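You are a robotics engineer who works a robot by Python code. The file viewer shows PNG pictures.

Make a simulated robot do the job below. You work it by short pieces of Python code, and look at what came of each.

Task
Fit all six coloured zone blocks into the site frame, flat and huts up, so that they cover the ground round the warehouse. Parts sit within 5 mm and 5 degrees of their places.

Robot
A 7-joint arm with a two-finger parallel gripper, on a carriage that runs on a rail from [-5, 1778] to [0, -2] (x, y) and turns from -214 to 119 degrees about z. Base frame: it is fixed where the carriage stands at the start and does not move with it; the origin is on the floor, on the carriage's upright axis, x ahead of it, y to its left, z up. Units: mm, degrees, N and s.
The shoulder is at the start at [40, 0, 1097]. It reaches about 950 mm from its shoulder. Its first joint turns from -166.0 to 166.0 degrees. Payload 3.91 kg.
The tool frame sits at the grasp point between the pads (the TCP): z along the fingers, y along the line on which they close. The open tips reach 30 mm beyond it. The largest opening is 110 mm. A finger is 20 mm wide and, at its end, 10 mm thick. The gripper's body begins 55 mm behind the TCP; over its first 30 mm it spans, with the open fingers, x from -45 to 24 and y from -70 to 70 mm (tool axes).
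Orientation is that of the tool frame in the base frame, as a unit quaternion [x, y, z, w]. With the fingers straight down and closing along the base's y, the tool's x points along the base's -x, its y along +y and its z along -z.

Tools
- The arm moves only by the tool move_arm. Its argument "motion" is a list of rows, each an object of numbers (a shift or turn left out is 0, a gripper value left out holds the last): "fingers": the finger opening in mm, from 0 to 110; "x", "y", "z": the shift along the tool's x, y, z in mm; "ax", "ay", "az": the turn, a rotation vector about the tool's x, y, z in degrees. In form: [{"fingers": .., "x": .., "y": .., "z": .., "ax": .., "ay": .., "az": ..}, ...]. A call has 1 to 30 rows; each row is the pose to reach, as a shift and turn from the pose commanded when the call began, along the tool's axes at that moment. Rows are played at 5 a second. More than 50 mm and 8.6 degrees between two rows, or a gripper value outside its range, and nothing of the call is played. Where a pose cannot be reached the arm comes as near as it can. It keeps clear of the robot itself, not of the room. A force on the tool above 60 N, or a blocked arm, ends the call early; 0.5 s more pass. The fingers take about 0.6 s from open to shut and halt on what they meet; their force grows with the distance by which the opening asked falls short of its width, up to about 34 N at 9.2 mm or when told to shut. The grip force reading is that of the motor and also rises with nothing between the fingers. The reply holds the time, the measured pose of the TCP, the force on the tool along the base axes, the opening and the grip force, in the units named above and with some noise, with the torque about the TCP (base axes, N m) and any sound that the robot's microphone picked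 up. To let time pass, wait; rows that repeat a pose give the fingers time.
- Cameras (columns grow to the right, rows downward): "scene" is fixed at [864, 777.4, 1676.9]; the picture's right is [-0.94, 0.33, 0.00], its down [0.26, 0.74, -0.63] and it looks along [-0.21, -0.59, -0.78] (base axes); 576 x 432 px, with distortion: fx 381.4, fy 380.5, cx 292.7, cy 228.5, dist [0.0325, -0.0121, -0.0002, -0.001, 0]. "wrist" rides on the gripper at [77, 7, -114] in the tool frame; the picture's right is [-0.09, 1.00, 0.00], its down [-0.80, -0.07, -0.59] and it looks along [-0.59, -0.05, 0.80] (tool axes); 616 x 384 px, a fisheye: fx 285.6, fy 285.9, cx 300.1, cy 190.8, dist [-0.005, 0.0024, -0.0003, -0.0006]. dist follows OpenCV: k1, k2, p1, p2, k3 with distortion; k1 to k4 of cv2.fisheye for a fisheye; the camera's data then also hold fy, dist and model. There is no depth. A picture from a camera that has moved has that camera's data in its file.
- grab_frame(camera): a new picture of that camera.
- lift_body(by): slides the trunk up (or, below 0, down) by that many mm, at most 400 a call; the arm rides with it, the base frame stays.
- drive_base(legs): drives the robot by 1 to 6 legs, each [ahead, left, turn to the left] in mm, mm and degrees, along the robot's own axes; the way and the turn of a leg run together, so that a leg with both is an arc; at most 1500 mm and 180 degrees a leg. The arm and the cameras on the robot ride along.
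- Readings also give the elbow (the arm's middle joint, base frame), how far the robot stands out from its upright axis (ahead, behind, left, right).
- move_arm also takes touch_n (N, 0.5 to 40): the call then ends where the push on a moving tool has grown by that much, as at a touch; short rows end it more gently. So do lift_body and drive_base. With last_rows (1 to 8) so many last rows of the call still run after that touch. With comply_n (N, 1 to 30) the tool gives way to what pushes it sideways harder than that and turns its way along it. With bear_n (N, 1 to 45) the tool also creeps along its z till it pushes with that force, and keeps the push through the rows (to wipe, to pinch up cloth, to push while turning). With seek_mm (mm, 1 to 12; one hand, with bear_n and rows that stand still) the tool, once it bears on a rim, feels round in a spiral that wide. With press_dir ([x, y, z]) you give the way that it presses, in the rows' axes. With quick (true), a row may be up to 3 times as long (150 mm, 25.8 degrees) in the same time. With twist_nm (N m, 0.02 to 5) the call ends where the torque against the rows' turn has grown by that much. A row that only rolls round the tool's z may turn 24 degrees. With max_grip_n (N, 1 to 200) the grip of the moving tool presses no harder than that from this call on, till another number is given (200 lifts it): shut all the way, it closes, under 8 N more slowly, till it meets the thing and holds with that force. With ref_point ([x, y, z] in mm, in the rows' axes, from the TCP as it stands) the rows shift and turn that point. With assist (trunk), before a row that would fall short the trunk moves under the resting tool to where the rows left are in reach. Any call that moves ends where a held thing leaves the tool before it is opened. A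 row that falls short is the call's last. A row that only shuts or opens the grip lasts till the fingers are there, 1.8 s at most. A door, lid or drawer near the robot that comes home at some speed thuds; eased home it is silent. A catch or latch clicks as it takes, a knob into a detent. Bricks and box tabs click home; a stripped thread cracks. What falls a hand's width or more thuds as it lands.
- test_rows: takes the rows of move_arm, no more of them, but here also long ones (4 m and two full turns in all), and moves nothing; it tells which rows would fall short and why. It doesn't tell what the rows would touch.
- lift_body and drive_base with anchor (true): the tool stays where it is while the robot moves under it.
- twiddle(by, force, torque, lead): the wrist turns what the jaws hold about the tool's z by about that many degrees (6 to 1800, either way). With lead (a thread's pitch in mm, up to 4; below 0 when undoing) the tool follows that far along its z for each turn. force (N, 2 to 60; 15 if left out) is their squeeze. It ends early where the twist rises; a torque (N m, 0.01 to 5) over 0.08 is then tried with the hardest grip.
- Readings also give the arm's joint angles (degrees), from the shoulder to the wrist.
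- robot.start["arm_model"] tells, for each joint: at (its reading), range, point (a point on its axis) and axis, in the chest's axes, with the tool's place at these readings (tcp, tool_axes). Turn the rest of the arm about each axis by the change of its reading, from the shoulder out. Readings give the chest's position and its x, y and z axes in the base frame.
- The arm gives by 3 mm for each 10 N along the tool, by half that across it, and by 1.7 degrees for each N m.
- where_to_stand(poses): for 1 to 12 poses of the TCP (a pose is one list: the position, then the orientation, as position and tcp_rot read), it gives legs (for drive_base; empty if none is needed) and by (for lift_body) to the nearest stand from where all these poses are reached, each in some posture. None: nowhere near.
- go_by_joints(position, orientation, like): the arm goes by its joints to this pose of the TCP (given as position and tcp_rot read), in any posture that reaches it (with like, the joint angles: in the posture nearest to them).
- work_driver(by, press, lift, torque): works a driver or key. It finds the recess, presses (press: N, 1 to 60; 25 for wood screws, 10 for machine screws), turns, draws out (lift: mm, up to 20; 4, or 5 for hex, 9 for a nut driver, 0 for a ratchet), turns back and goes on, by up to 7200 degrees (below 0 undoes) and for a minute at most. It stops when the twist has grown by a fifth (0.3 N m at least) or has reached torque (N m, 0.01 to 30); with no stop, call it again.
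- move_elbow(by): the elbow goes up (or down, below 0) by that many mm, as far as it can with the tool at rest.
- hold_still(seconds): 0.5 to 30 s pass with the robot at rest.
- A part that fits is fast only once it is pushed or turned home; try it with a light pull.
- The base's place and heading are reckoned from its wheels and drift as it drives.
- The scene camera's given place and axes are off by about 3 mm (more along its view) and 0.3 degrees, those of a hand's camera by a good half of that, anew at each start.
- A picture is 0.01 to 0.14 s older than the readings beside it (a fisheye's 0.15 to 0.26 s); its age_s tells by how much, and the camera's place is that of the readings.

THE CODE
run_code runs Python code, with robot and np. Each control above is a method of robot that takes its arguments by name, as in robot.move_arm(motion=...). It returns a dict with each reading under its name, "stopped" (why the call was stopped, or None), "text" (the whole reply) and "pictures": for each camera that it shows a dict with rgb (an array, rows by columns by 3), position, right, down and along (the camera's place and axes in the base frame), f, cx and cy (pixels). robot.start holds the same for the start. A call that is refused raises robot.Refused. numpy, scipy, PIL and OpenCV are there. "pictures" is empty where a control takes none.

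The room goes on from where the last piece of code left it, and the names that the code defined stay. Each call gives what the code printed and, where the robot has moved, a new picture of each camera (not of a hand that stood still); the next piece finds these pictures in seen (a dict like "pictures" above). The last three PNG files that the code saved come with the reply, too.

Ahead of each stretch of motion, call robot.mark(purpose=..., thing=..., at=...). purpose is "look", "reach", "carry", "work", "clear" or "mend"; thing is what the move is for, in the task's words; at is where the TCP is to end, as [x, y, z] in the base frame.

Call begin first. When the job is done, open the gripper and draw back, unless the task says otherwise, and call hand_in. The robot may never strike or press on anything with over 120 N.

Request:
begin()

```text
The code runs in /workdir/runs/start0.
time_s: 0.0
position: [470.1, -340.5, 1043.1]
tcp_rot: [0.001, 1.0, 0.0, 0.0]
contact_force: [0.6, -0.1, -0.2]
wrist_torque: [0.0, 0.02, 0.0]
grip_width: 109.9
grasp_force: 0.0
joint angles: [38.1, 30.2, -0.4, 92.0, 0.3, 57.9, -38.6]
elbow: [214.9, -139.2, 1406.6]
trunk travel left (down, up): [-542.0, 48.0]
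robot x, y, heading: [-0.5, -2.1, 0.0]
stands out: [528.0, 209.0, 1988.0, 411.0]
chest position: [0.3, -0.3, 1096.1]
chest axes: [[1.0, 0.0, 0.0], [0.0, 1.0, 0.0], [0.0, 0.0, 1.0]]
at 0 s; pictures: scene, wrist
```

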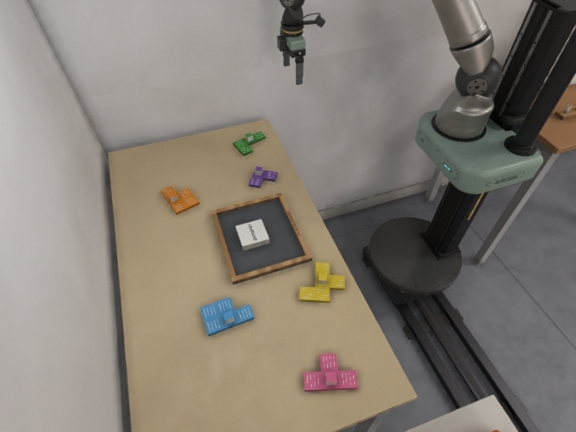

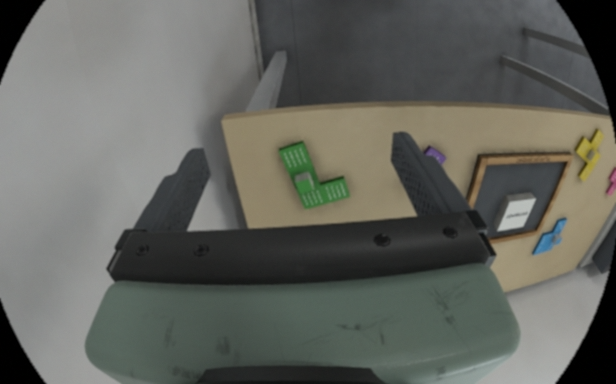

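```python
import cv2, json
from PIL import Image
print(robot.start.keys())
for k,v in robot.start.items():
    if k not in('pictures',): print(k, v)
P=robot.start['pictures']
for c in P:
    print(c,{k:v for k,v in P[c].items() if k!='rgb'})
def up(img,box,s,name):
    x0,y0,x1,y1=box
    im=cv2.resize(img[y0:y1,x0:x1],None,fx=s,fy=s,interpolation=cv2.INTER_CUBIC)
    Image.fromarray(im).save(name)
up(P['scene']['rgb'],(140,110,380,260),6,'a.png')
up(P['scene']['rgb'],(180,245,380,405),7,'b.png')
up(P['wrist']['rgb'],(260,100,616,280),4,'c.png')
```

```text
dict_keys(['stopped', 'text', 'time_s', 'position', 'tcp_rot', 'contact_force', 'wrist_torque', 'grip_width', 'grasp_force', 'joint angles', 'elbow', 'trunk travel left (down, up)', 'robot x, y, heading', 'stands out', 'chest position', 'chest axes', 'pictures', 'arm_model'])
stopped None
text time_s: 0.0
position: [470.1, -340.5, 1043.1]
tcp_rot: [0.001, 1.0, 0.0, 0.0]
contact_force: [0.6, -0.1, -0.2]
wrist_torque: [0.0, 0.02, 0.0]
grip_width: 109.9
grasp_force: 0.0
joint angles: [38.1, 30.2, -0.4, 92.0, 0.3, 57.9, -38.6]
elbow: [214.9, -139.2, 1406.6]
trunk travel left (down, up): [-542.0, 48.0]
robot x, y, heading: [-0.5, -2.1, 0.0]
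stands out: [528.0, 209.0, 1988.0, 411.0]
chest position: [0.3, -0.3, 1096.1]
chest axes: [[1.0, 0.0, 0.0], [0.0, 1.0, 0.0], [0.0, 0.0, 1.0]]
time_s 0.0
position [470.1, -340.5, 1043.1]
tcp_rot [0.001, 1.0, 0.0, 0.0]
contact_force [0.6, -0.1, -0.2]
wrist_torque [0.0, 0.02, 0.0]
grip_width 109.9
grasp_force 0.0
joint angles [38.1, 30.2, -0.4, 92.0, 0.3, 57.9, -38.6]
elbow [214.9, -139.2, 1406.6]
trunk travel left (down, up) [-542.0, 48.0]
robot x, y, heading [-0.5, -2.1, 0.0]
stands out [528.0, 209.0, 1988.0, 411.0]
chest position [0.3, -0.3, 1096.1]
chest axes [[1.0, 0.0, 0.0], [0.0, 1.0, 0.0], [0.0, 0.0, 1.0]]
arm_model {'at': [38.07, 30.17, -0.43, 91.96, 0.27, 57.87, -38.6], 'range': [[-164.0, 164.0], [-84.0, 118.0], [-147.0, 147.0], [2.0, 147.0], [-164.0, 164.0], [-115.0, 115.0], [-172.0, 172.0]], 'point': [[40.0, 0.0, -160.0], [40.0, 0.0, 0.0], [85.1, -35.3, 98.6], [215.9, -138.1, 309.5], [308.0, -211.4, 280.3], [470.0, -340.7, 150.1], [470.1, -340.7, 80.1]], 'axis': [[0.0, 0.0, -1.0], [0.6166, 0.7873, 0.0], [0.3956, -0.3099, 0.8646], [0.6217, 0.7832, -0.0038], [0.6621, -0.5282, -0.5317], [0.6237, 0.7816, 0.0002], [0.0003, 0.0001, -1.0]], 'slides': [False, False, False, False, False, False, False], 'tcp': [470.1, -340.6, -54.9], 'tool_axes': [[-1.0, -0.0001, -0.0003], [-0.0001, 1.0, 0.0001], [0.0003, 0.0001, -1.0]]}
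scene {'position': array([ 864. ,  777.4, 1676.9]), 'right': array([-0.9428,  0.3333,  0.    ]), 'down': array([ 0.2601,  0.7359, -0.6251]), 'along': array([-0.2083, -0.5893, -0.7806]), 'f': 381.4, 'cx': 292.7, 'cy': 228.5, 'fy': 380.5, 'dist': array([ 0.0325, -0.0121, -0.0002, -0.001 ,  0.    ]), 'model': 'radial', 'age_s': 0.018}
wrist {'position': array([ 393.1, -333.9, 1156.7]), 'right': array([ 8.800e-02,  9.961e-01, -9.000e-04]), 'down': array([ 0.8002, -0.0701,  0.5956]), 'along': array([ 0.5932, -0.0532, -0.8033]), 'f': 285.6, 'cx': 300.1, 'cy': 190.8, 'fy': 285.9, 'dist': array([-0.005 ,  0.0024, -0.0003, -0.0006]), 'model': 'fisheye', 'age_s': 0.199}
at 0 s; pictures: a.png, b.png, c.png
```

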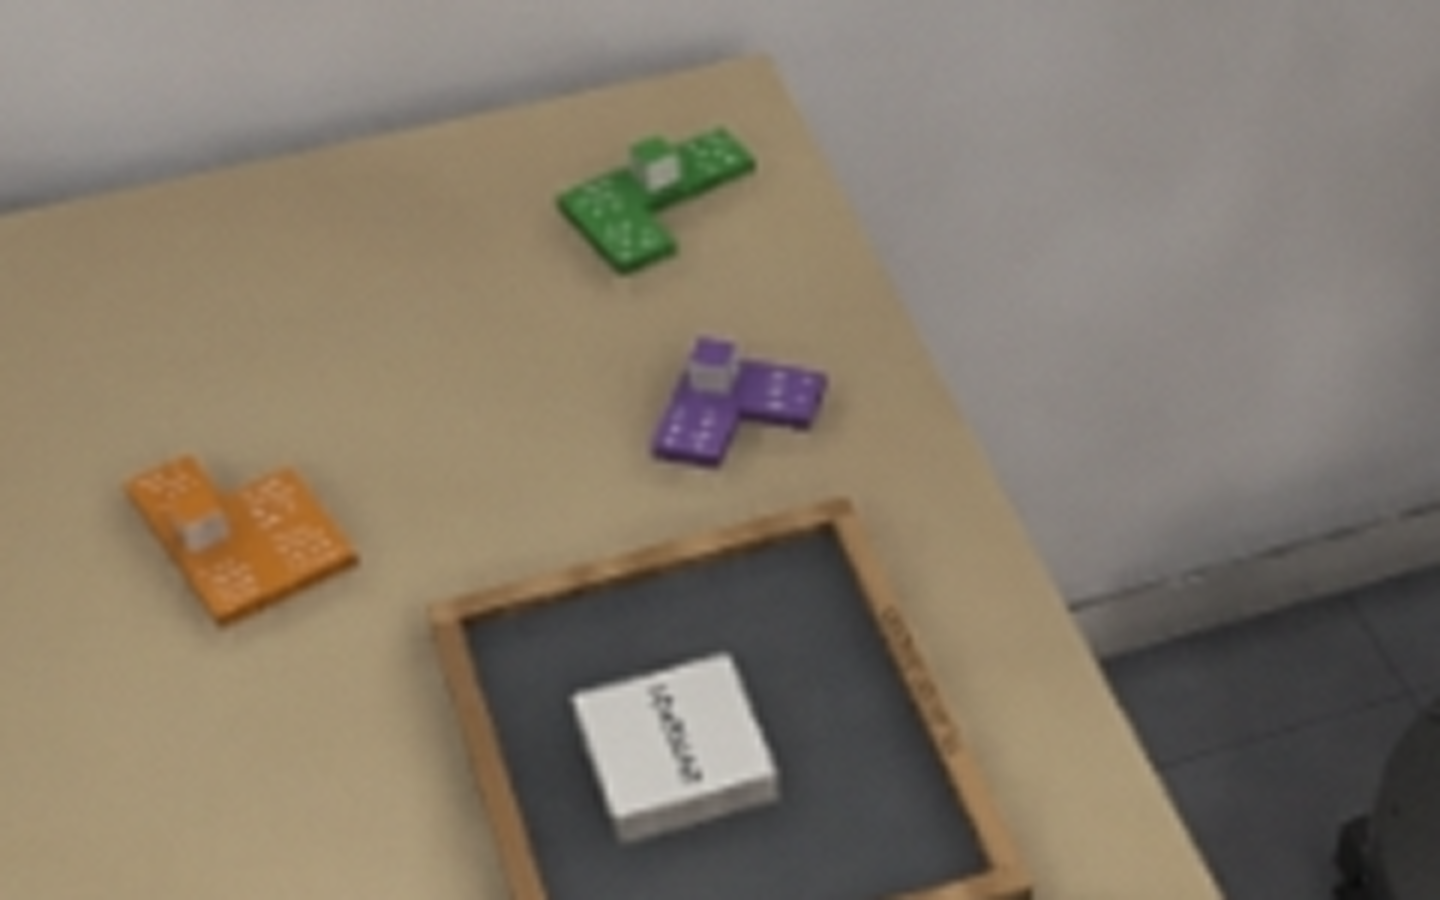

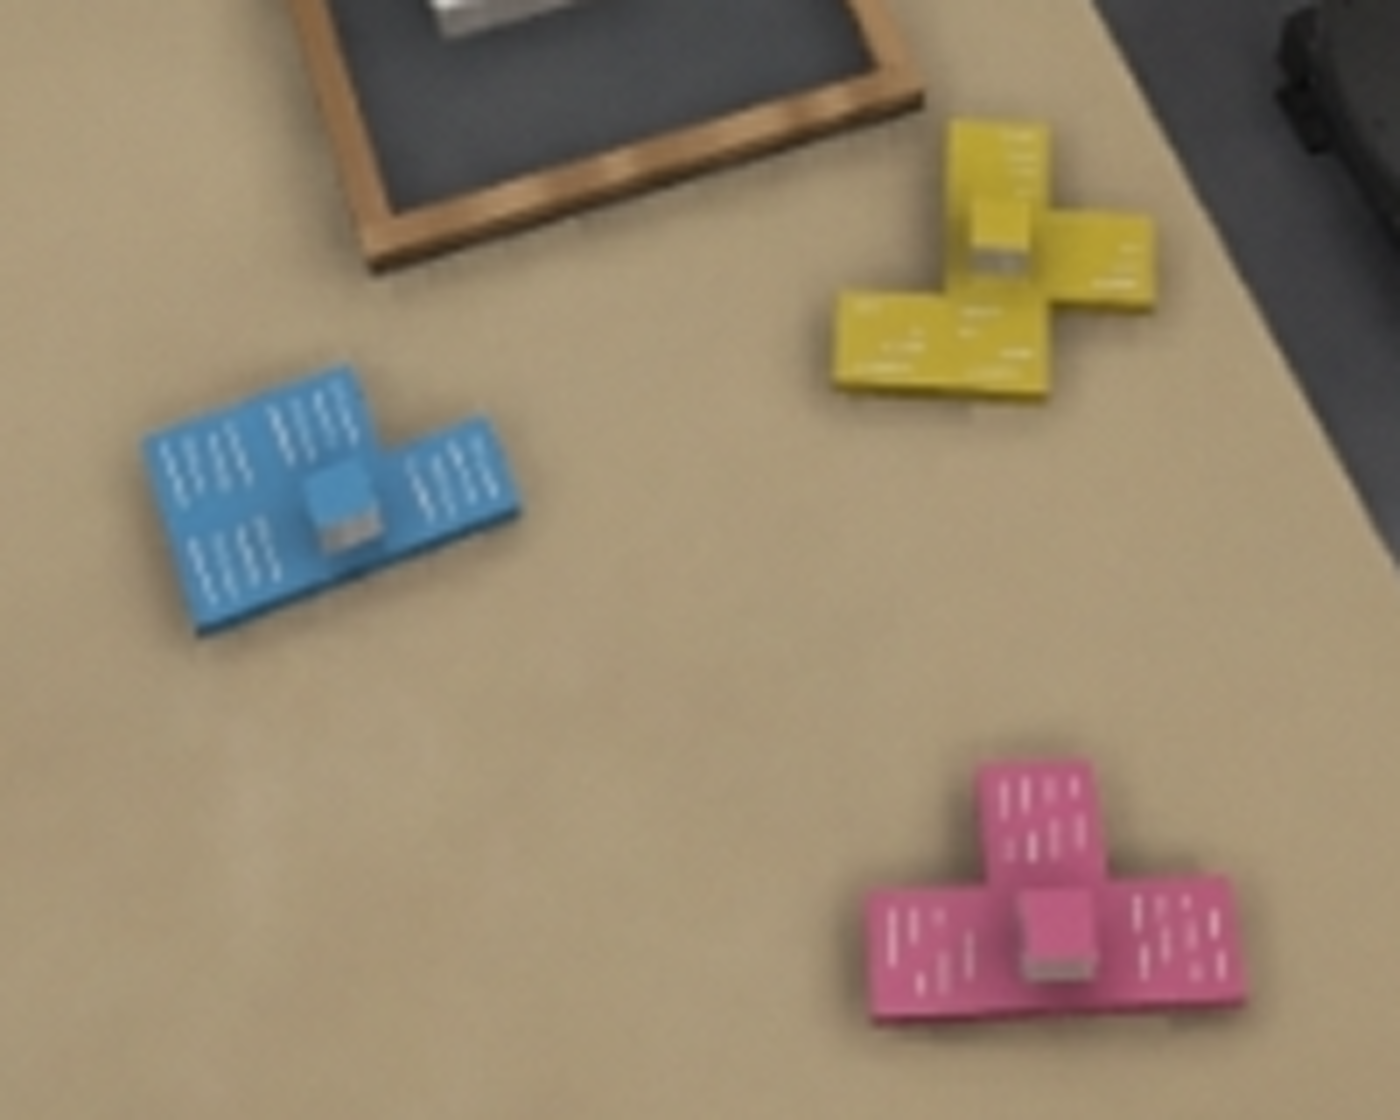

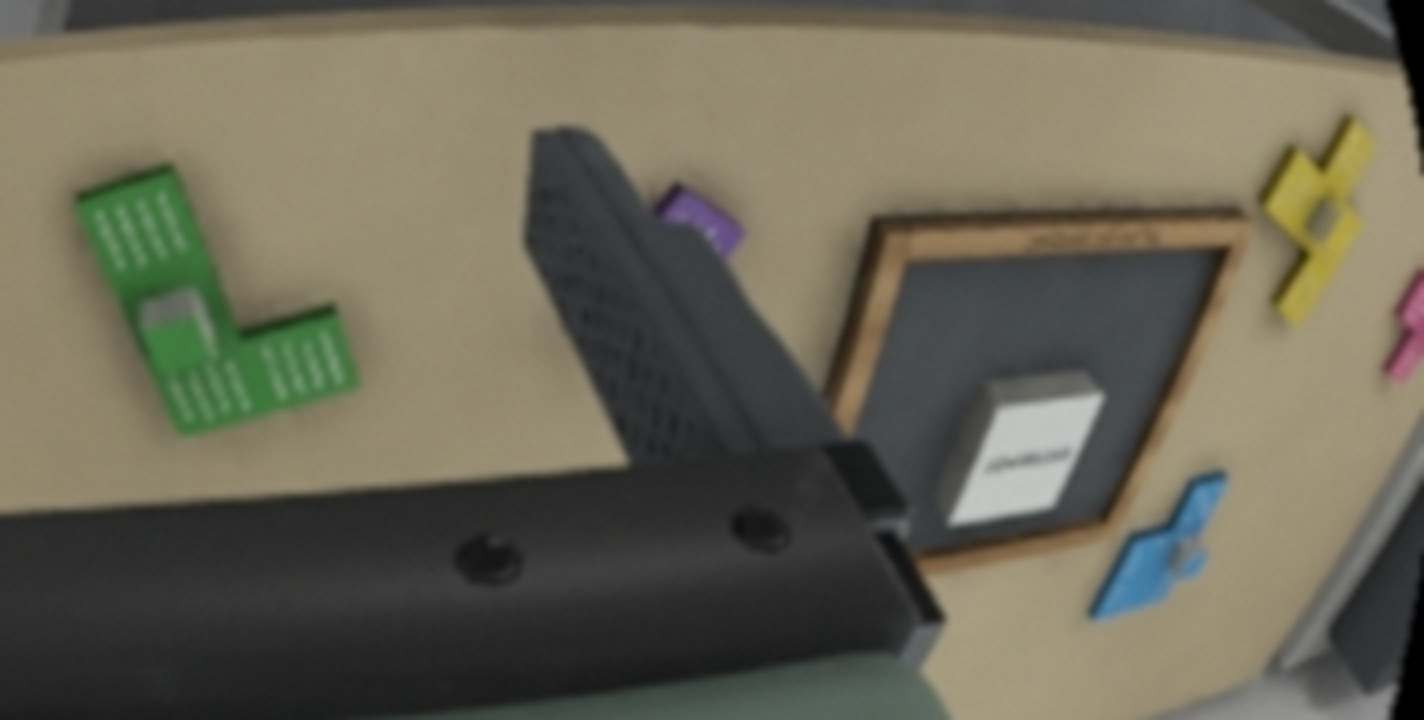

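```python
from scipy.spatial.transform import Rotation as Rot
from scipy.optimize import least_squares
def camR(c): return np.array([c['right'],c['down'],c['along']])
def proj(c,X):
    X=np.asarray(X,float); sh=X.shape[:-1]; X=X.reshape(-1,3)
    p=(X-c['position'])@camR(c).T
    d=c['dist']
    if c['model']=='fisheye':
        r=np.hypot(p[:,0],p[:,1])+1e-12; th=np.arctan2(r,p[:,2])
        td=th*(1+d[0]*th**2+d[1]*th**4+d[2]*th**6+d[3]*th**8)
        x=td*p[:,0]/r; y=td*p[:,1]/r
    else:
        a=p[:,0]/p[:,2]; b=p[:,1]/p[:,2]; r2=a*a+b*b
        k=1+d[0]*r2+d[1]*r2**2+d[4]*r2**3
        x=a*k+2*d[2]*a*b+d[3]*(r2+2*a*a); y=b*k+d[2]*(r2+2*b*b)+2*d[3]*a*b
    return np.stack([c['f']*x+c['cx'],c['fy']*y+c['cy']],-1).reshape(*sh,2)
def ray(c,uv):
    uv=np.asarray(uv,float).reshape(-1,2)
    K=np.array([[c['f'],0,c['cx']],[0,c['fy'],c['cy']],[0,0,1]])
    if c['model']=='fisheye':
        x=(uv[:,0]-c['cx'])/c['f']; y=(uv[:,1]-c['cy'])/c['fy']; td=np.hypot(x,y)+1e-12; th=td.copy(); d=c['dist']
        for i in range(20): th=td/(1+d[0]*th**2+d[1]*th**4+d[2]*th**6+d[3]*th**8)
        v=np.stack([np.sin(th)*x/td,np.sin(th)*y/td,np.cos(th)],-1)
    else:
        n=cv2.undistortPoints(uv.reshape(-1,1,2),K,c['dist']).reshape(-1,2)
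        v=np.c_[n,np.ones(len(n))]; v/=np.linalg.norm(v,axis=1)[:,None]
    return v@camR(c)
def onz(c,uv,z):
    v=ray(c,uv); t=(z-c['position'][2])/v[:,2]
    return c['position']+v*t[:,None]
def tri(obs):
    A=np.zeros((3,3)); b=np.zeros(3)
    for c,uv in obs:
        v=ray(c,uv)[0]; M=np.eye(3)-np.outer(v,v); A+=M; b+=M@c['position']
    X=np.linalg.solve(A,b)
    return X,[np.round(proj(c,X)-uv,2) for c,uv in obs]
def avg(cam,n=8):
    ims=[];cs=[]
    for i in range(n):
        r=robot.grab_frame(camera=cam); c=r['pictures'][cam]; ims.append(c['rgb'].astype(np.float32)); cs.append(c)
    c=dict(cs[-1]); c['rgbf']=np.mean(ims,0); c['rgb']=np.clip(c['rgbf']+.5,0,255).astype(np.uint8)
    for k in('position','right','down','along'): c[k]=np.mean([x[k] for x in cs],0)
    return c
S0=avg('scene',12); W0=avg('wrist',12)
def fa(x,y): return ((x+.5)/6-.5+140,(y+.5)/6-.5+110)
def fb(x,y): return ((x+.5)/7-.5+180,(y+.5)/7-.5+245)
def fc(x,y): return ((x+.5)/4-.5+260,(y+.5)/4-.5+100)
np.set_printoptions(suppress=True,precision=2,linewidth=150)
for n,a,b in [('g1',fa(722,127),fc(78,205)),('g2',fa(755,158),fc(175,172)),('g3',fa(556,198),fc(182,436)),('g4',fa(625,263),fc(360,386)),('g5',fa(677,243),fc(335,314)),
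 ('f1',fa(849,498),fc(886,222)),('f2',fb(924,90),fc(1251,218)),('f3',fb(368,256),fc(1120,535)),
 ('w1',fa(728,654),fc(998,408)),('w2',fa(777,772),fc(1104,391)),('w3',fa(617,818),fc(1053,508)),('w4',fa(572,695),fc(948,526)),
 ('b1',fb(141,438),fc(1092,618)),('b2',fb(488,414),fc(1200,479))]:
    print(n,*tri([(S0,a),(W0,b)]))
```

```text
g1 [ 587.41 -380.88  788.14] [array([-0.65, -0.36]), array([ 0.89, -1.67])]
g2 [ 577.1  -344.48  788.09] [array([-0.69, -0.32]), array([ 0.89, -1.72])]
g3 [ 701.52 -351.36  785.92] [array([-0.75, -0.54]), array([ 0.95, -1.71])]
g4 [ 678.76 -276.34  788.61] [array([-0.95, -0.56]), array([ 1.11, -2.07])]
g5 [ 644.29 -286.49  785.96] [array([-0.93, -0.49]), array([ 1.1 , -2.08])]
f1 [614.51 -46.48 789.41] [array([-0.6, -0.1]), array([ 0.53, -0.98])]
f2 [615.47 221.77 789.14] [array([-1.4 , -0.04]), array([ 0.92, -1.45])]
f3 [842.14 225.96 794.46] [array([-0.68, -0.2 ]), array([ 0.36, -0.65])]
w1 [711.09  48.65 804.58] [array([-1.2 , -0.34]), array([ 0.92, -1.63])]
w2 [709.67 127.64 803.91] [array([-1.11, -0.24]), array([ 0.77, -1.32])]
w3 [789.61 128.59 805.41] [array([-1.46, -0.48]), array([ 0.95, -1.66])]
w4 [790.58  48.54 805.03] [array([-1.16, -0.46]), array([ 0.83, -1.5 ])]
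b1 [939.14 266.11 784.09] [array([-1.04, -0.38]), array([ 0.49, -0.88])]
b2 [815.93 301.02 785.  ] [array([-0.53, -0.12]), array([ 0.26, -0.45])]
at 0 s; pictures: none, as the robot has not moved
```

```python
def ortho(c,x0,x1,y0,y1,z,s,name=None,grid=None):
    # picture: up = +x, left = +y
    xs=x1-(np.arange(int((x1-x0)*s))+.5)/s; ys=y1-(np.arange(int((y1-y0)*s))+.5)/s
    X,Y=np.meshgrid(xs,ys,indexing='ij')
    uv=proj(c,np.stack([X,Y,np.full_like(X,z)],-1)).astype(np.float32)
    im=cv2.remap(c['rgb'],uv[...,0],uv[...,1],cv2.INTER_CUBIC)
    if grid:
        for x in range(int(np.ceil(x0/grid))*grid,int(x1),grid):
            r=int((x1-x)*s); cv2.line(im,(0,r),(10,r),(0,0,0),1); cv2.putText(im,str(x),(12,r+4),0,.4,(0,0,0),1)
            for y in range(int(np.ceil(y0/grid))*grid,int(y1),grid): cv2.circle(im,(int((y1-y)*s),r),1,(255,0,0),-1)
        for y in range(int(np.ceil(y0/grid))*grid,int(y1),grid):
            q=int((y1-y)*s); cv2.line(im,(q,0),(q,10),(0,0,0),1); cv2.putText(im,str(y),(q-12,22),0,.4,(0,0,0),1)
    if name: Image.fromarray(im).save(name)
    return im
ortho(S0,480,1100,-450,650,787,1.4,'a.png',50);
ortho(W0,480,1100,-450,650,787,1.4,'b.png',50);
up(S0['rgb'],(0,0,576,432),2.5,'c.png')
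```

```text
at 0 s; pictures: a.png, b.png, c.png
```

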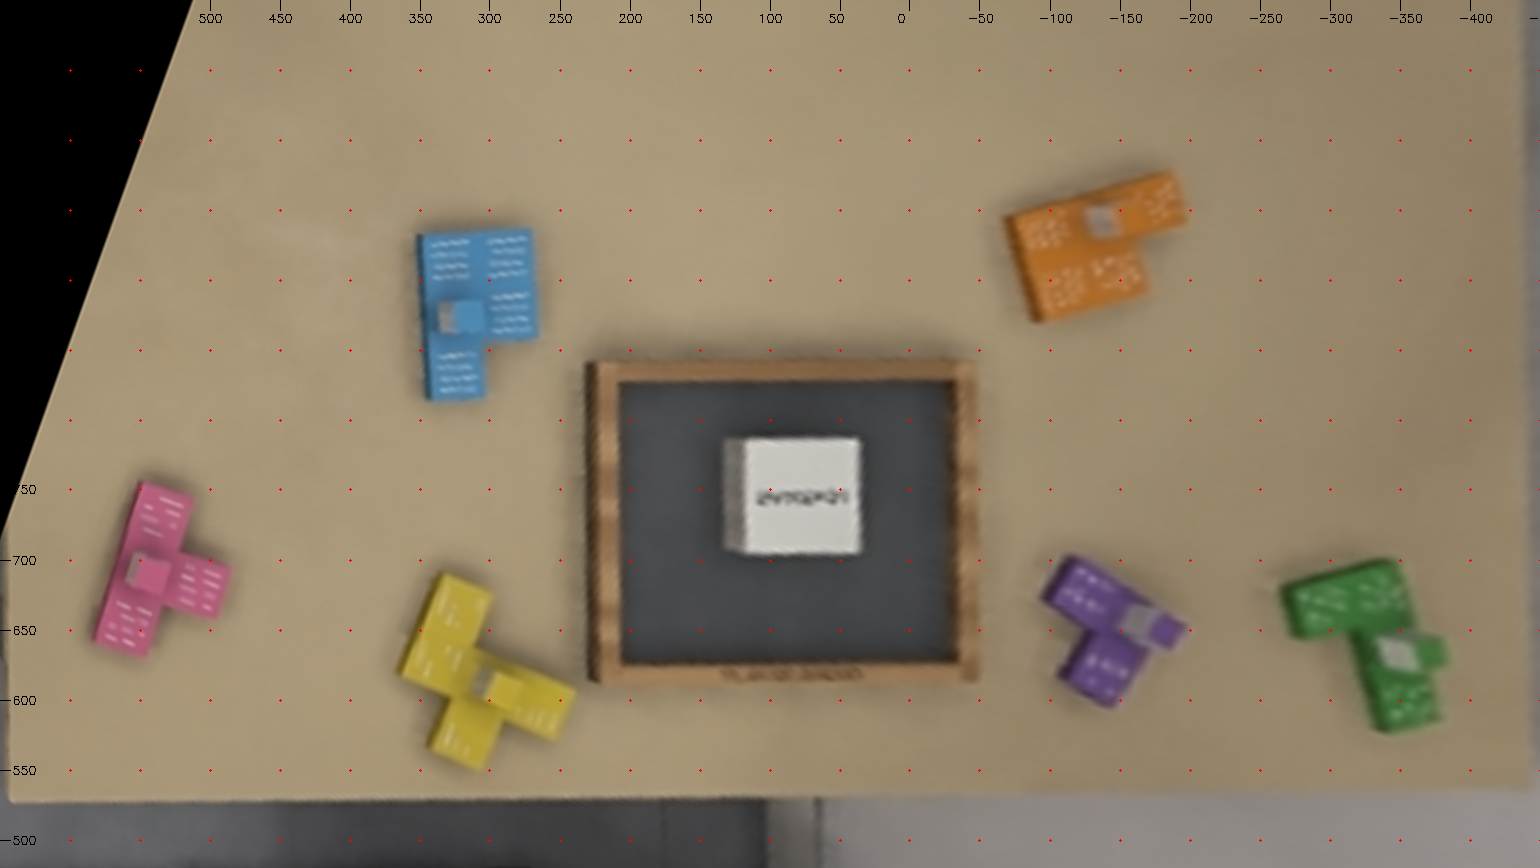

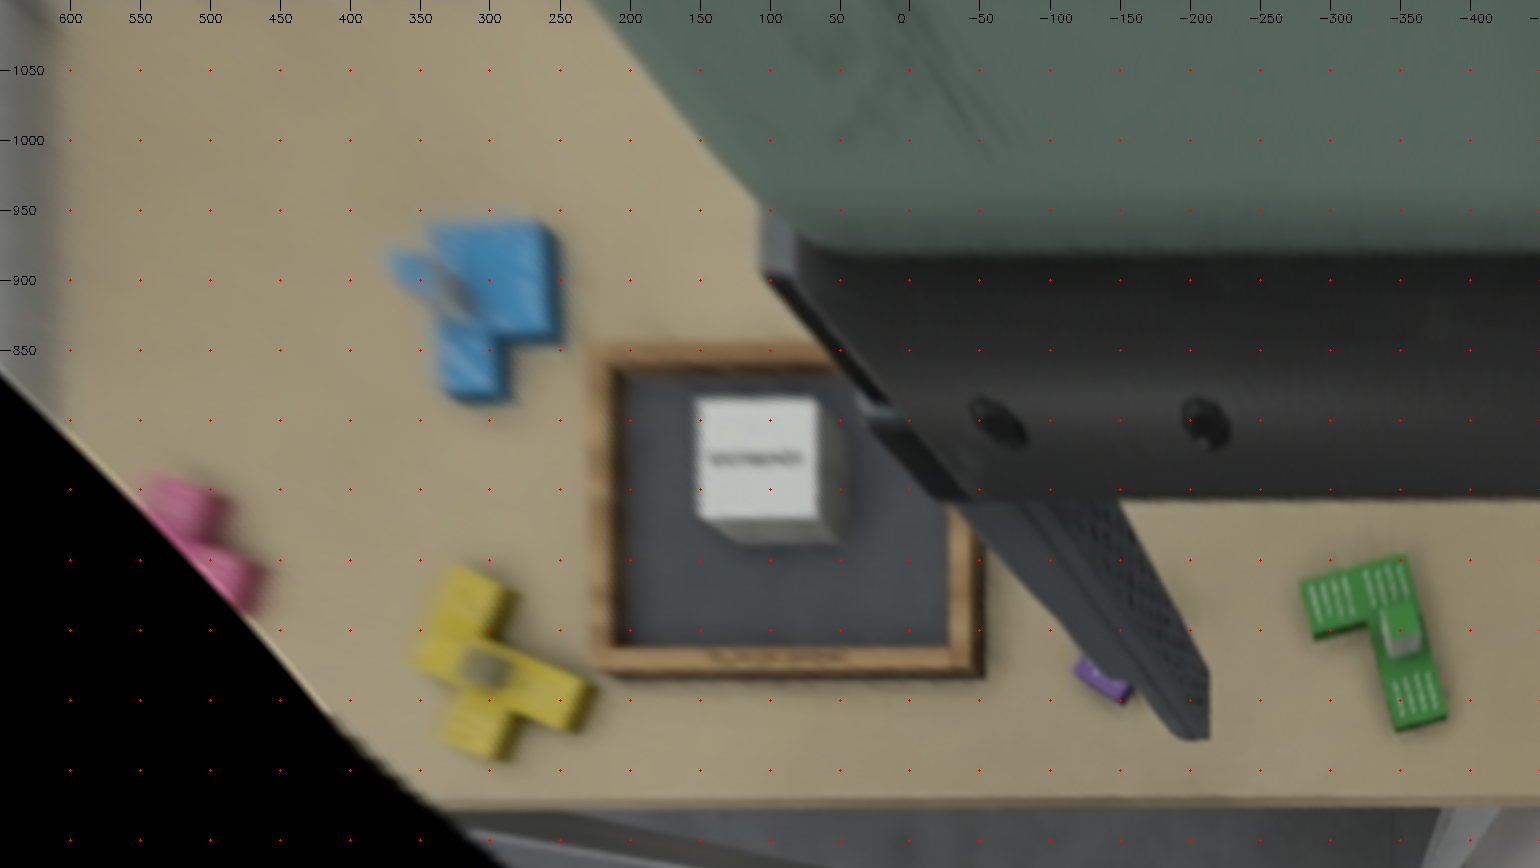

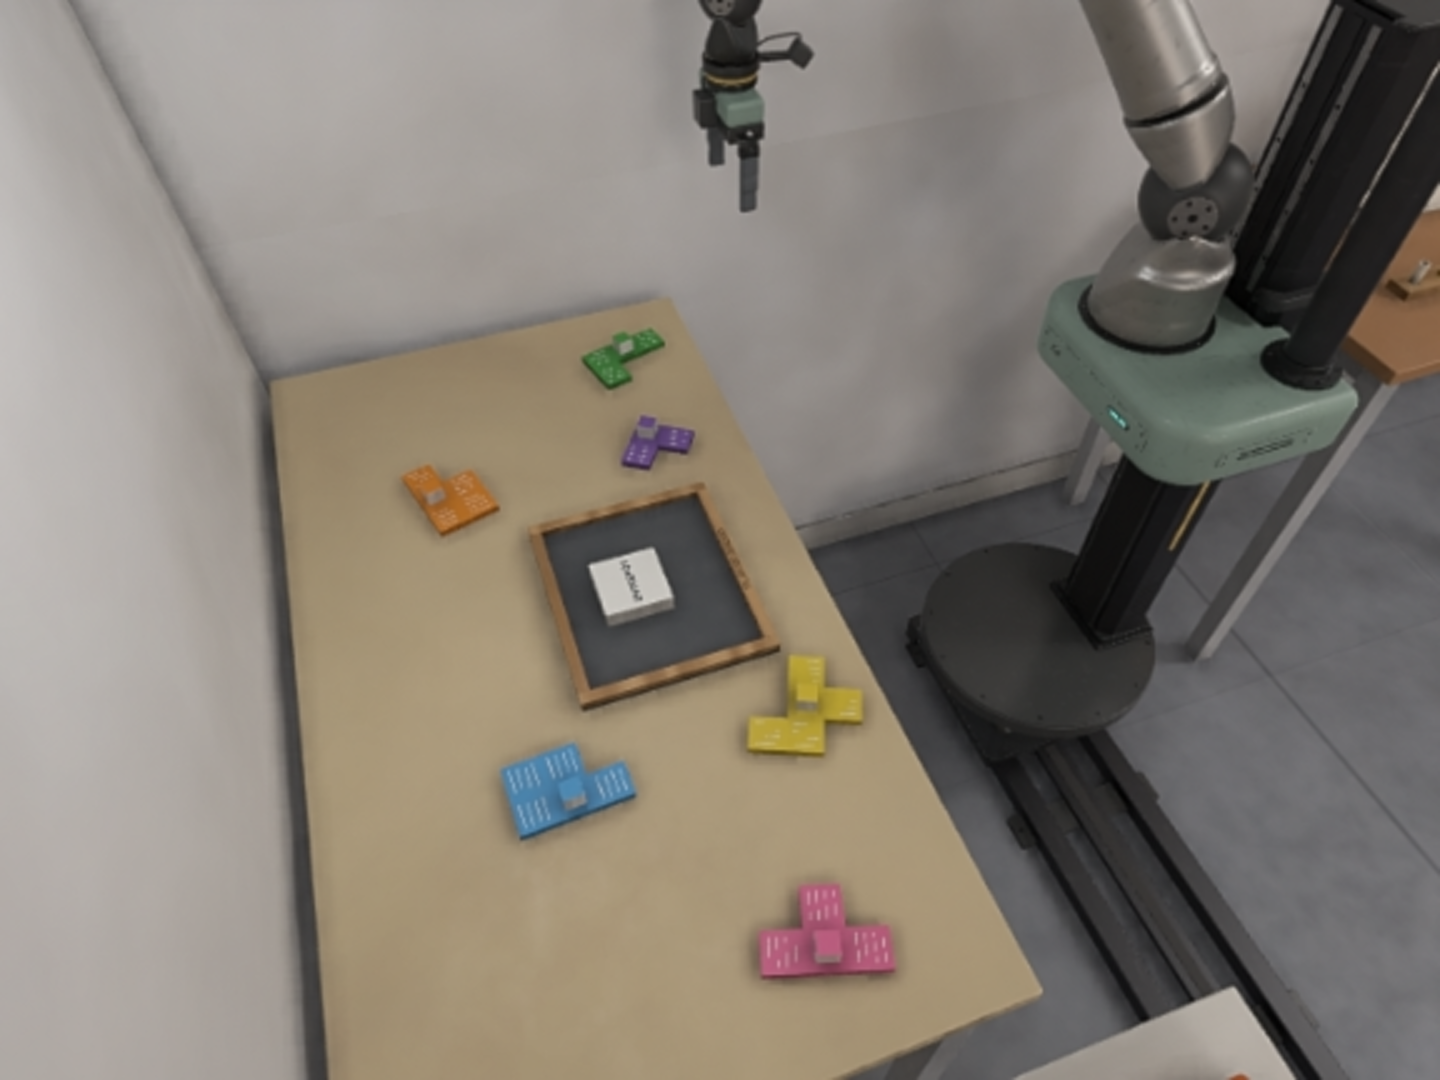

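```python
SH={'blue':[(0,0),(1,0),(-1,0),(0,-1),(1,-1)],'orange':[(0,0),(0,1),(0,-1),(-1,0),(-1,1)],'pink':[(0,0),(1,0),(-1,0),(0,-1)],
'yellow':[(0,0),(0,-1),(-1,0),(0,1),(1,1)],'purple':[(0,0),(0,1),(-1,0)],'green':[(0,0),(1,0),(-1,0),(1,1)]}
def px(u,v): return 1100-v/1.4, 650-u/1.4
POSE={'blue':[*px(453,317),2],'orange':[*px(1100,220),16],'pink':[*px(145,570),-17],'yellow':[*px(486,683),-24],'purple':[*px(1132,622),-33],'green':[*px(1390,643),14]}
print(POSE)
free={(i,j) for i in range(5) for j in range(6)}-{(2,2),(2,3),(3,2),(3,3)}
def rot(c,k):
    for _ in range(k%4): c=[(-y,x) for x,y in c]
    return c
sols=[]
def solve(fr,left,cur):
    if not left: sols.append(dict(cur)); return
    t=min(fr)
    for n in left:
        for k in range(4):
            c=rot(SH[n],k); m=min(c); o=(t[0]-m[0],t[1]-m[1]); cc={(x+o[0],y+o[1]) for x,y in c}
            if cc<=fr: solve(fr-cc,[l for l in left if l!=n],cur+[(n,(o,k))])
solve(free,list(SH),[])
for s in sols:
    g=[['#']*6 for _ in range(5)]
    for n,(o,k) in s.items():
        ch={'pink':'k'}.get(n,n[0])
        for x,y in rot(SH[n],k): g[x+o[0]][y+o[1]]=ch.upper() if (x,y)==(0,0) else ch
    print('\n'.join(' '.join(r[::-1]) for r in g[::-1]))
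    print({n:(o,k,round((90*k-POSE[n][2]+180)%360-180)) for n,(o,k) in s.items()})
up(W0['rgb'],(265,130,365,220),10,'a.png')
up(S0['rgb'],(290,345,370,405),14,'b.png')
```

```text
{'blue': [873.5714285714286, 326.4285714285714, 2], 'orange': [942.8571428571429, -135.71428571428578, 16], 'pink': [692.8571428571429, 546.4285714285714, -17], 'yellow': [612.1428571428571, 302.85714285714283, -24], 'purple': [655.7142857142857, -158.57142857142867, -33], 'green': [640.7142857142857, -342.8571428571429, 14]}
o O o b B b
o o # # b b
g y # # p P
G y Y y k p
g g y k K k
{'pink': ((0, 1), 1, 107), 'yellow': ((1, 3), 0, 24), 'green': ((1, 5), 2, 166), 'purple': ((2, 0), 0, 33), 'blue': ((4, 1), 3, -92), 'orange': ((4, 4), 0, -16)}
at 0 s; pictures: a.png, b.png
```

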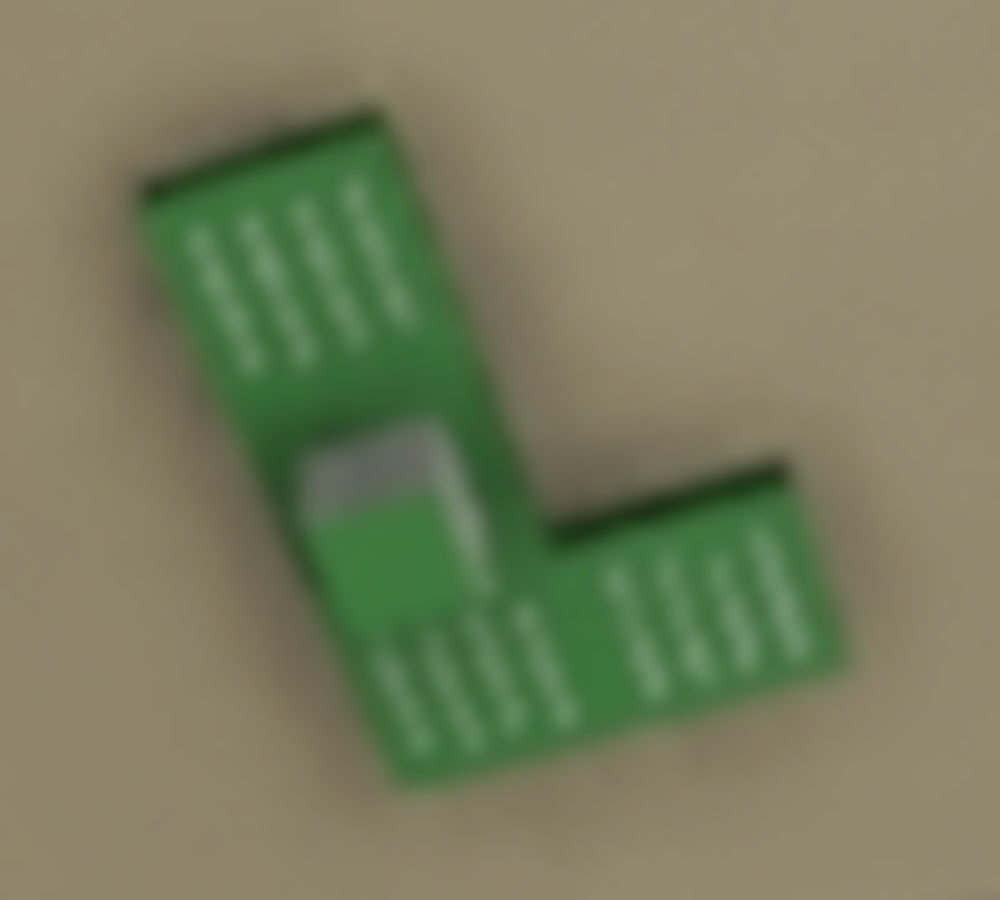

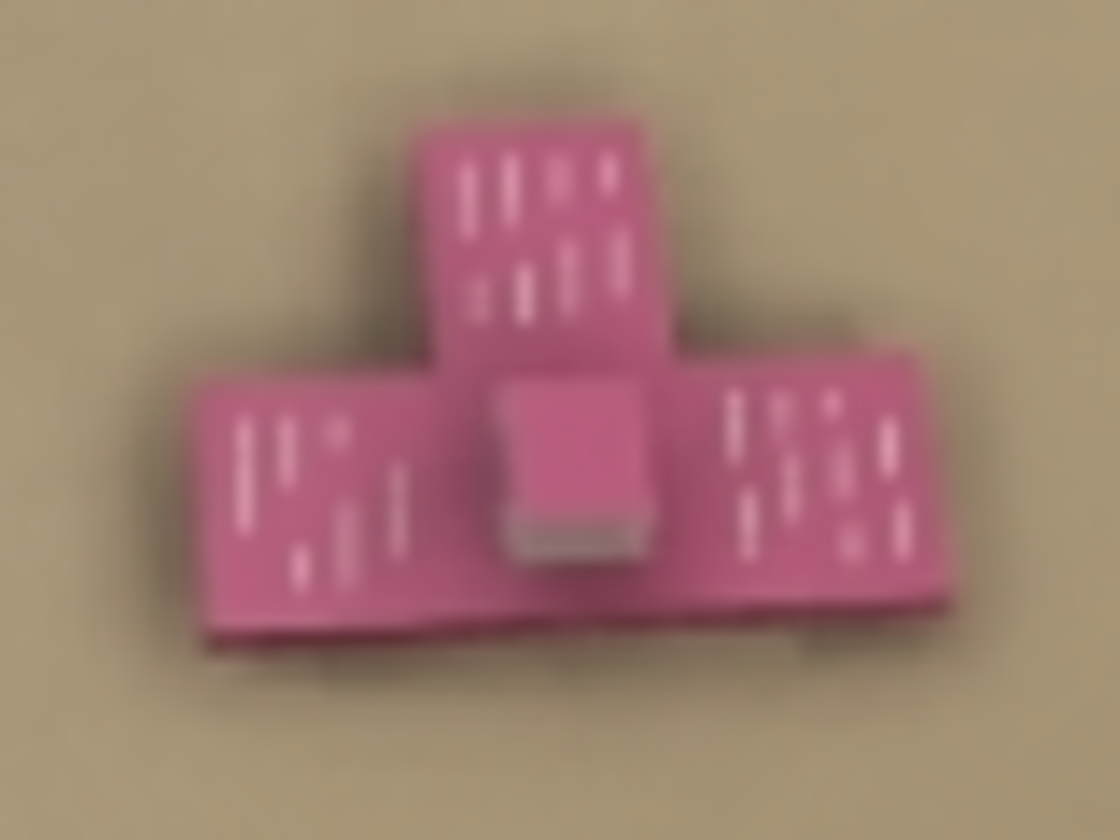

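```python
SOL=sols[0]
R0=Rot.from_quat([0,1,0,0])
def ori(psi,tilt=0,az=None):
    # yaw psi about base z; then lean the fingers outward by tilt towards azimuth az (default psi)
    if az is None: az=psi
    a=np.radians(az); ax=np.array([np.sin(a),-np.cos(a),0])
    return Rot.from_rotvec(ax*np.radians(tilt))*Rot.from_euler('z',psi,degrees=True)*R0
AM=robot.start['arm_model']
def fk(q,pts=False):
    R=np.eye(3); t=np.zeros(3); out=[]
    for i in range(7):
        p=np.array(AM['point'][i]); a=np.array(AM['axis'][i]); a=a/np.linalg.norm(a)
        out.append(R@p+t)
        Ri=Rot.from_rotvec(a*np.radians(q[i]-AM['at'][i])).as_matrix()
        t=t+R@(p-Ri@p); R=R@Ri
    P=R@np.array(AM['tcp'])+t; M=R@np.array(AM['tool_axes']).T
    return (P,M,out) if pts else (P,M)
for j4 in (2,10,15,20,25,30,40,50,60):
    q=list(AM['at']); q[3]=j4; o=fk(q,True)[2]; print(j4,round(np.linalg.norm(o[5]-o[1]),1))
def wts(tip,R):
    p=np.array(tip)-R.apply([0,0,30]); r=robot.where_to_stand(poses=[list(map(float,p))+list(map(float,R.as_quat()))]); return r['text'].replace('\n','; ')
print(ori(16,50).as_matrix())
for T in (0,45,50,55,58,62): print('orange',T,wts([943,-136,799],ori(16,T)))
for T in (0,20,25,30,35): print('blue',T,wts([877,326,795],ori(2,T)))
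for T in (0,5,10,15,20): print('place',T,wts([810,148,793],ori(0,T)))
print(proj(S0,[[470,-340+60,1013],[470,-340-60,1013],[40,0,1097]]))
```

```text
2 741.2
10 743.7
15 743.5
20 741.9
25 738.8
30 734.3
40 721.2
50 702.6
60 678.7
[[-0.62 -0.28  0.74]
 [-0.18  0.96  0.21]
 [-0.77  0.   -0.64]]
orange 0 legs: None; by: None
orange 45 legs: None; by: None
orange 50 legs: None; by: None
orange 55 legs: None; by: None
orange 58 legs: None; by: None
orange 62 legs: None; by: None
blue 0 legs: None; by: None
blue 20 legs: None; by: None
blue 25 legs: None; by: None
blue 30 legs: None; by: None
blue 35 legs: [[-0.9, 303.0, 0.0]]; by: -100.0
place 0 legs: None; by: None
place 5 legs: None; by: None
place 10 legs: None; by: None
place 15 legs: None; by: None
place 20 legs: [[-0.2, 78.0, 0.0]]; by: 0.0
[[298.6   83.01]
 [286.42  64.69]
 [476.79  77.99]]
at 0 s; pictures: scene, wrist
```

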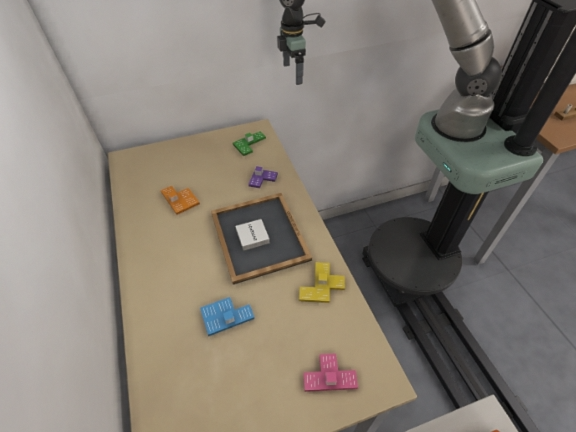

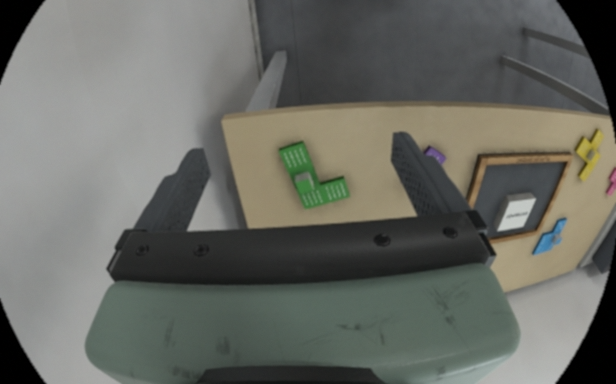

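```python
CP=np.array(robot.start['position']); CR=Rot.from_quat([0,1,0,0])
def row(p,R,f=None,P0=None,R0_=None):
    P0=CP if P0 is None else P0; R0_=CR if R0_ is None else R0_
    d=R0_.inv().apply(np.array(p)-P0); a=np.degrees((R0_.inv()*R).as_rotvec())
    r=dict(x=float(d[0]),y=float(d[1]),z=float(d[2]),ax=float(a[0]),ay=float(a[1]),az=float(a[2]))
    if f is not None: r['fingers']=float(f)
    return r
def tst(tip,R,dz=125,dy=0):
    p=np.array(tip,float)-R.apply([0,0,30])+[0,-dy,dz]
    w=p-R.apply([0,0,205]); d=np.linalg.norm(w-[40,0,1097])
    r=robot.test_rows(motion=[row(p,R)])
    return round(d), r['text'].replace('\n','; ')
for psi in (16,8,0):
  for T in (50,55,58,62): print('orange',psi,T,tst([943,-136,799],ori(psi,T)))
for T in (35,40,45): print('orange body',T,tst([892,-130,785],ori(16,T)))
for T in (24,27,30,35): print('blue',T,tst([877,326,795],ori(2,T),dy=300))
for T in (5,8,10,12,15): print('place',T,tst([810,148,793],ori(0,T)))
```

```text
orange 16 50 (754, 'would fall short: row 1 (row 1: the arm is stretched; short by 16.0 mm and 2.0 degrees; no clear posture reaches the last pose from here; with assist the robot looks for a place from which the rows are in reach)')
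orange 16 55 (743, 'every row is in reach')
orange 16 58 (738, 'every row is in reach')
orange 16 62 (732, 'every row is in reach')
orange 8 50 (743, 'every row is in reach')
orange 8 55 (732, 'every row is in reach')
orange 8 58 (726, 'every row is in reach')
orange 8 62 (719, 'every row is in reach')
orange 0 50 (736, 'every row is in reach')
orange 0 55 (724, 'every row is in reach')
orange 0 58 (718, 'every row is in reach')
orange 0 62 (711, 'every row is in reach')
orange body 35 (742, 'every row is in reach')
orange body 40 (727, 'every row is in reach')
orange body 45 (715, 'every row is in reach')
blue 24 (743, 'every row is in reach')
blue 27 (731, 'every row is in reach')
blue 30 (720, 'every row is in reach')
blue 35 (703, 'every row is in reach')
place 5 (766, 'would fall short: row 1 (row 1: the arm is stretched; short by 34.0 mm and 0.0 degrees; no clear posture reaches the last pose from here; it does with the tool turned by [21.0, -21.0, 2.0] degrees about the base axes; with assist the robot looks for a place from which the rows are in reach)')
place 8 (754, 'would fall short: row 1 (row 1: the arm is stretched; short by 16.0 mm and 0.0 degrees; no clear posture reaches the last pose from here; it does with the tool turned by [21.0, -21.0, 3.0] degrees about the base axes; with assist the robot looks for a place from which the rows are in reach)')
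place 10 (746, 'every row is in reach')
place 12 (738, 'every row is in reach')
place 15 (726, 'every row is in reach')
at 0 s; pictures: scene, wrist
```

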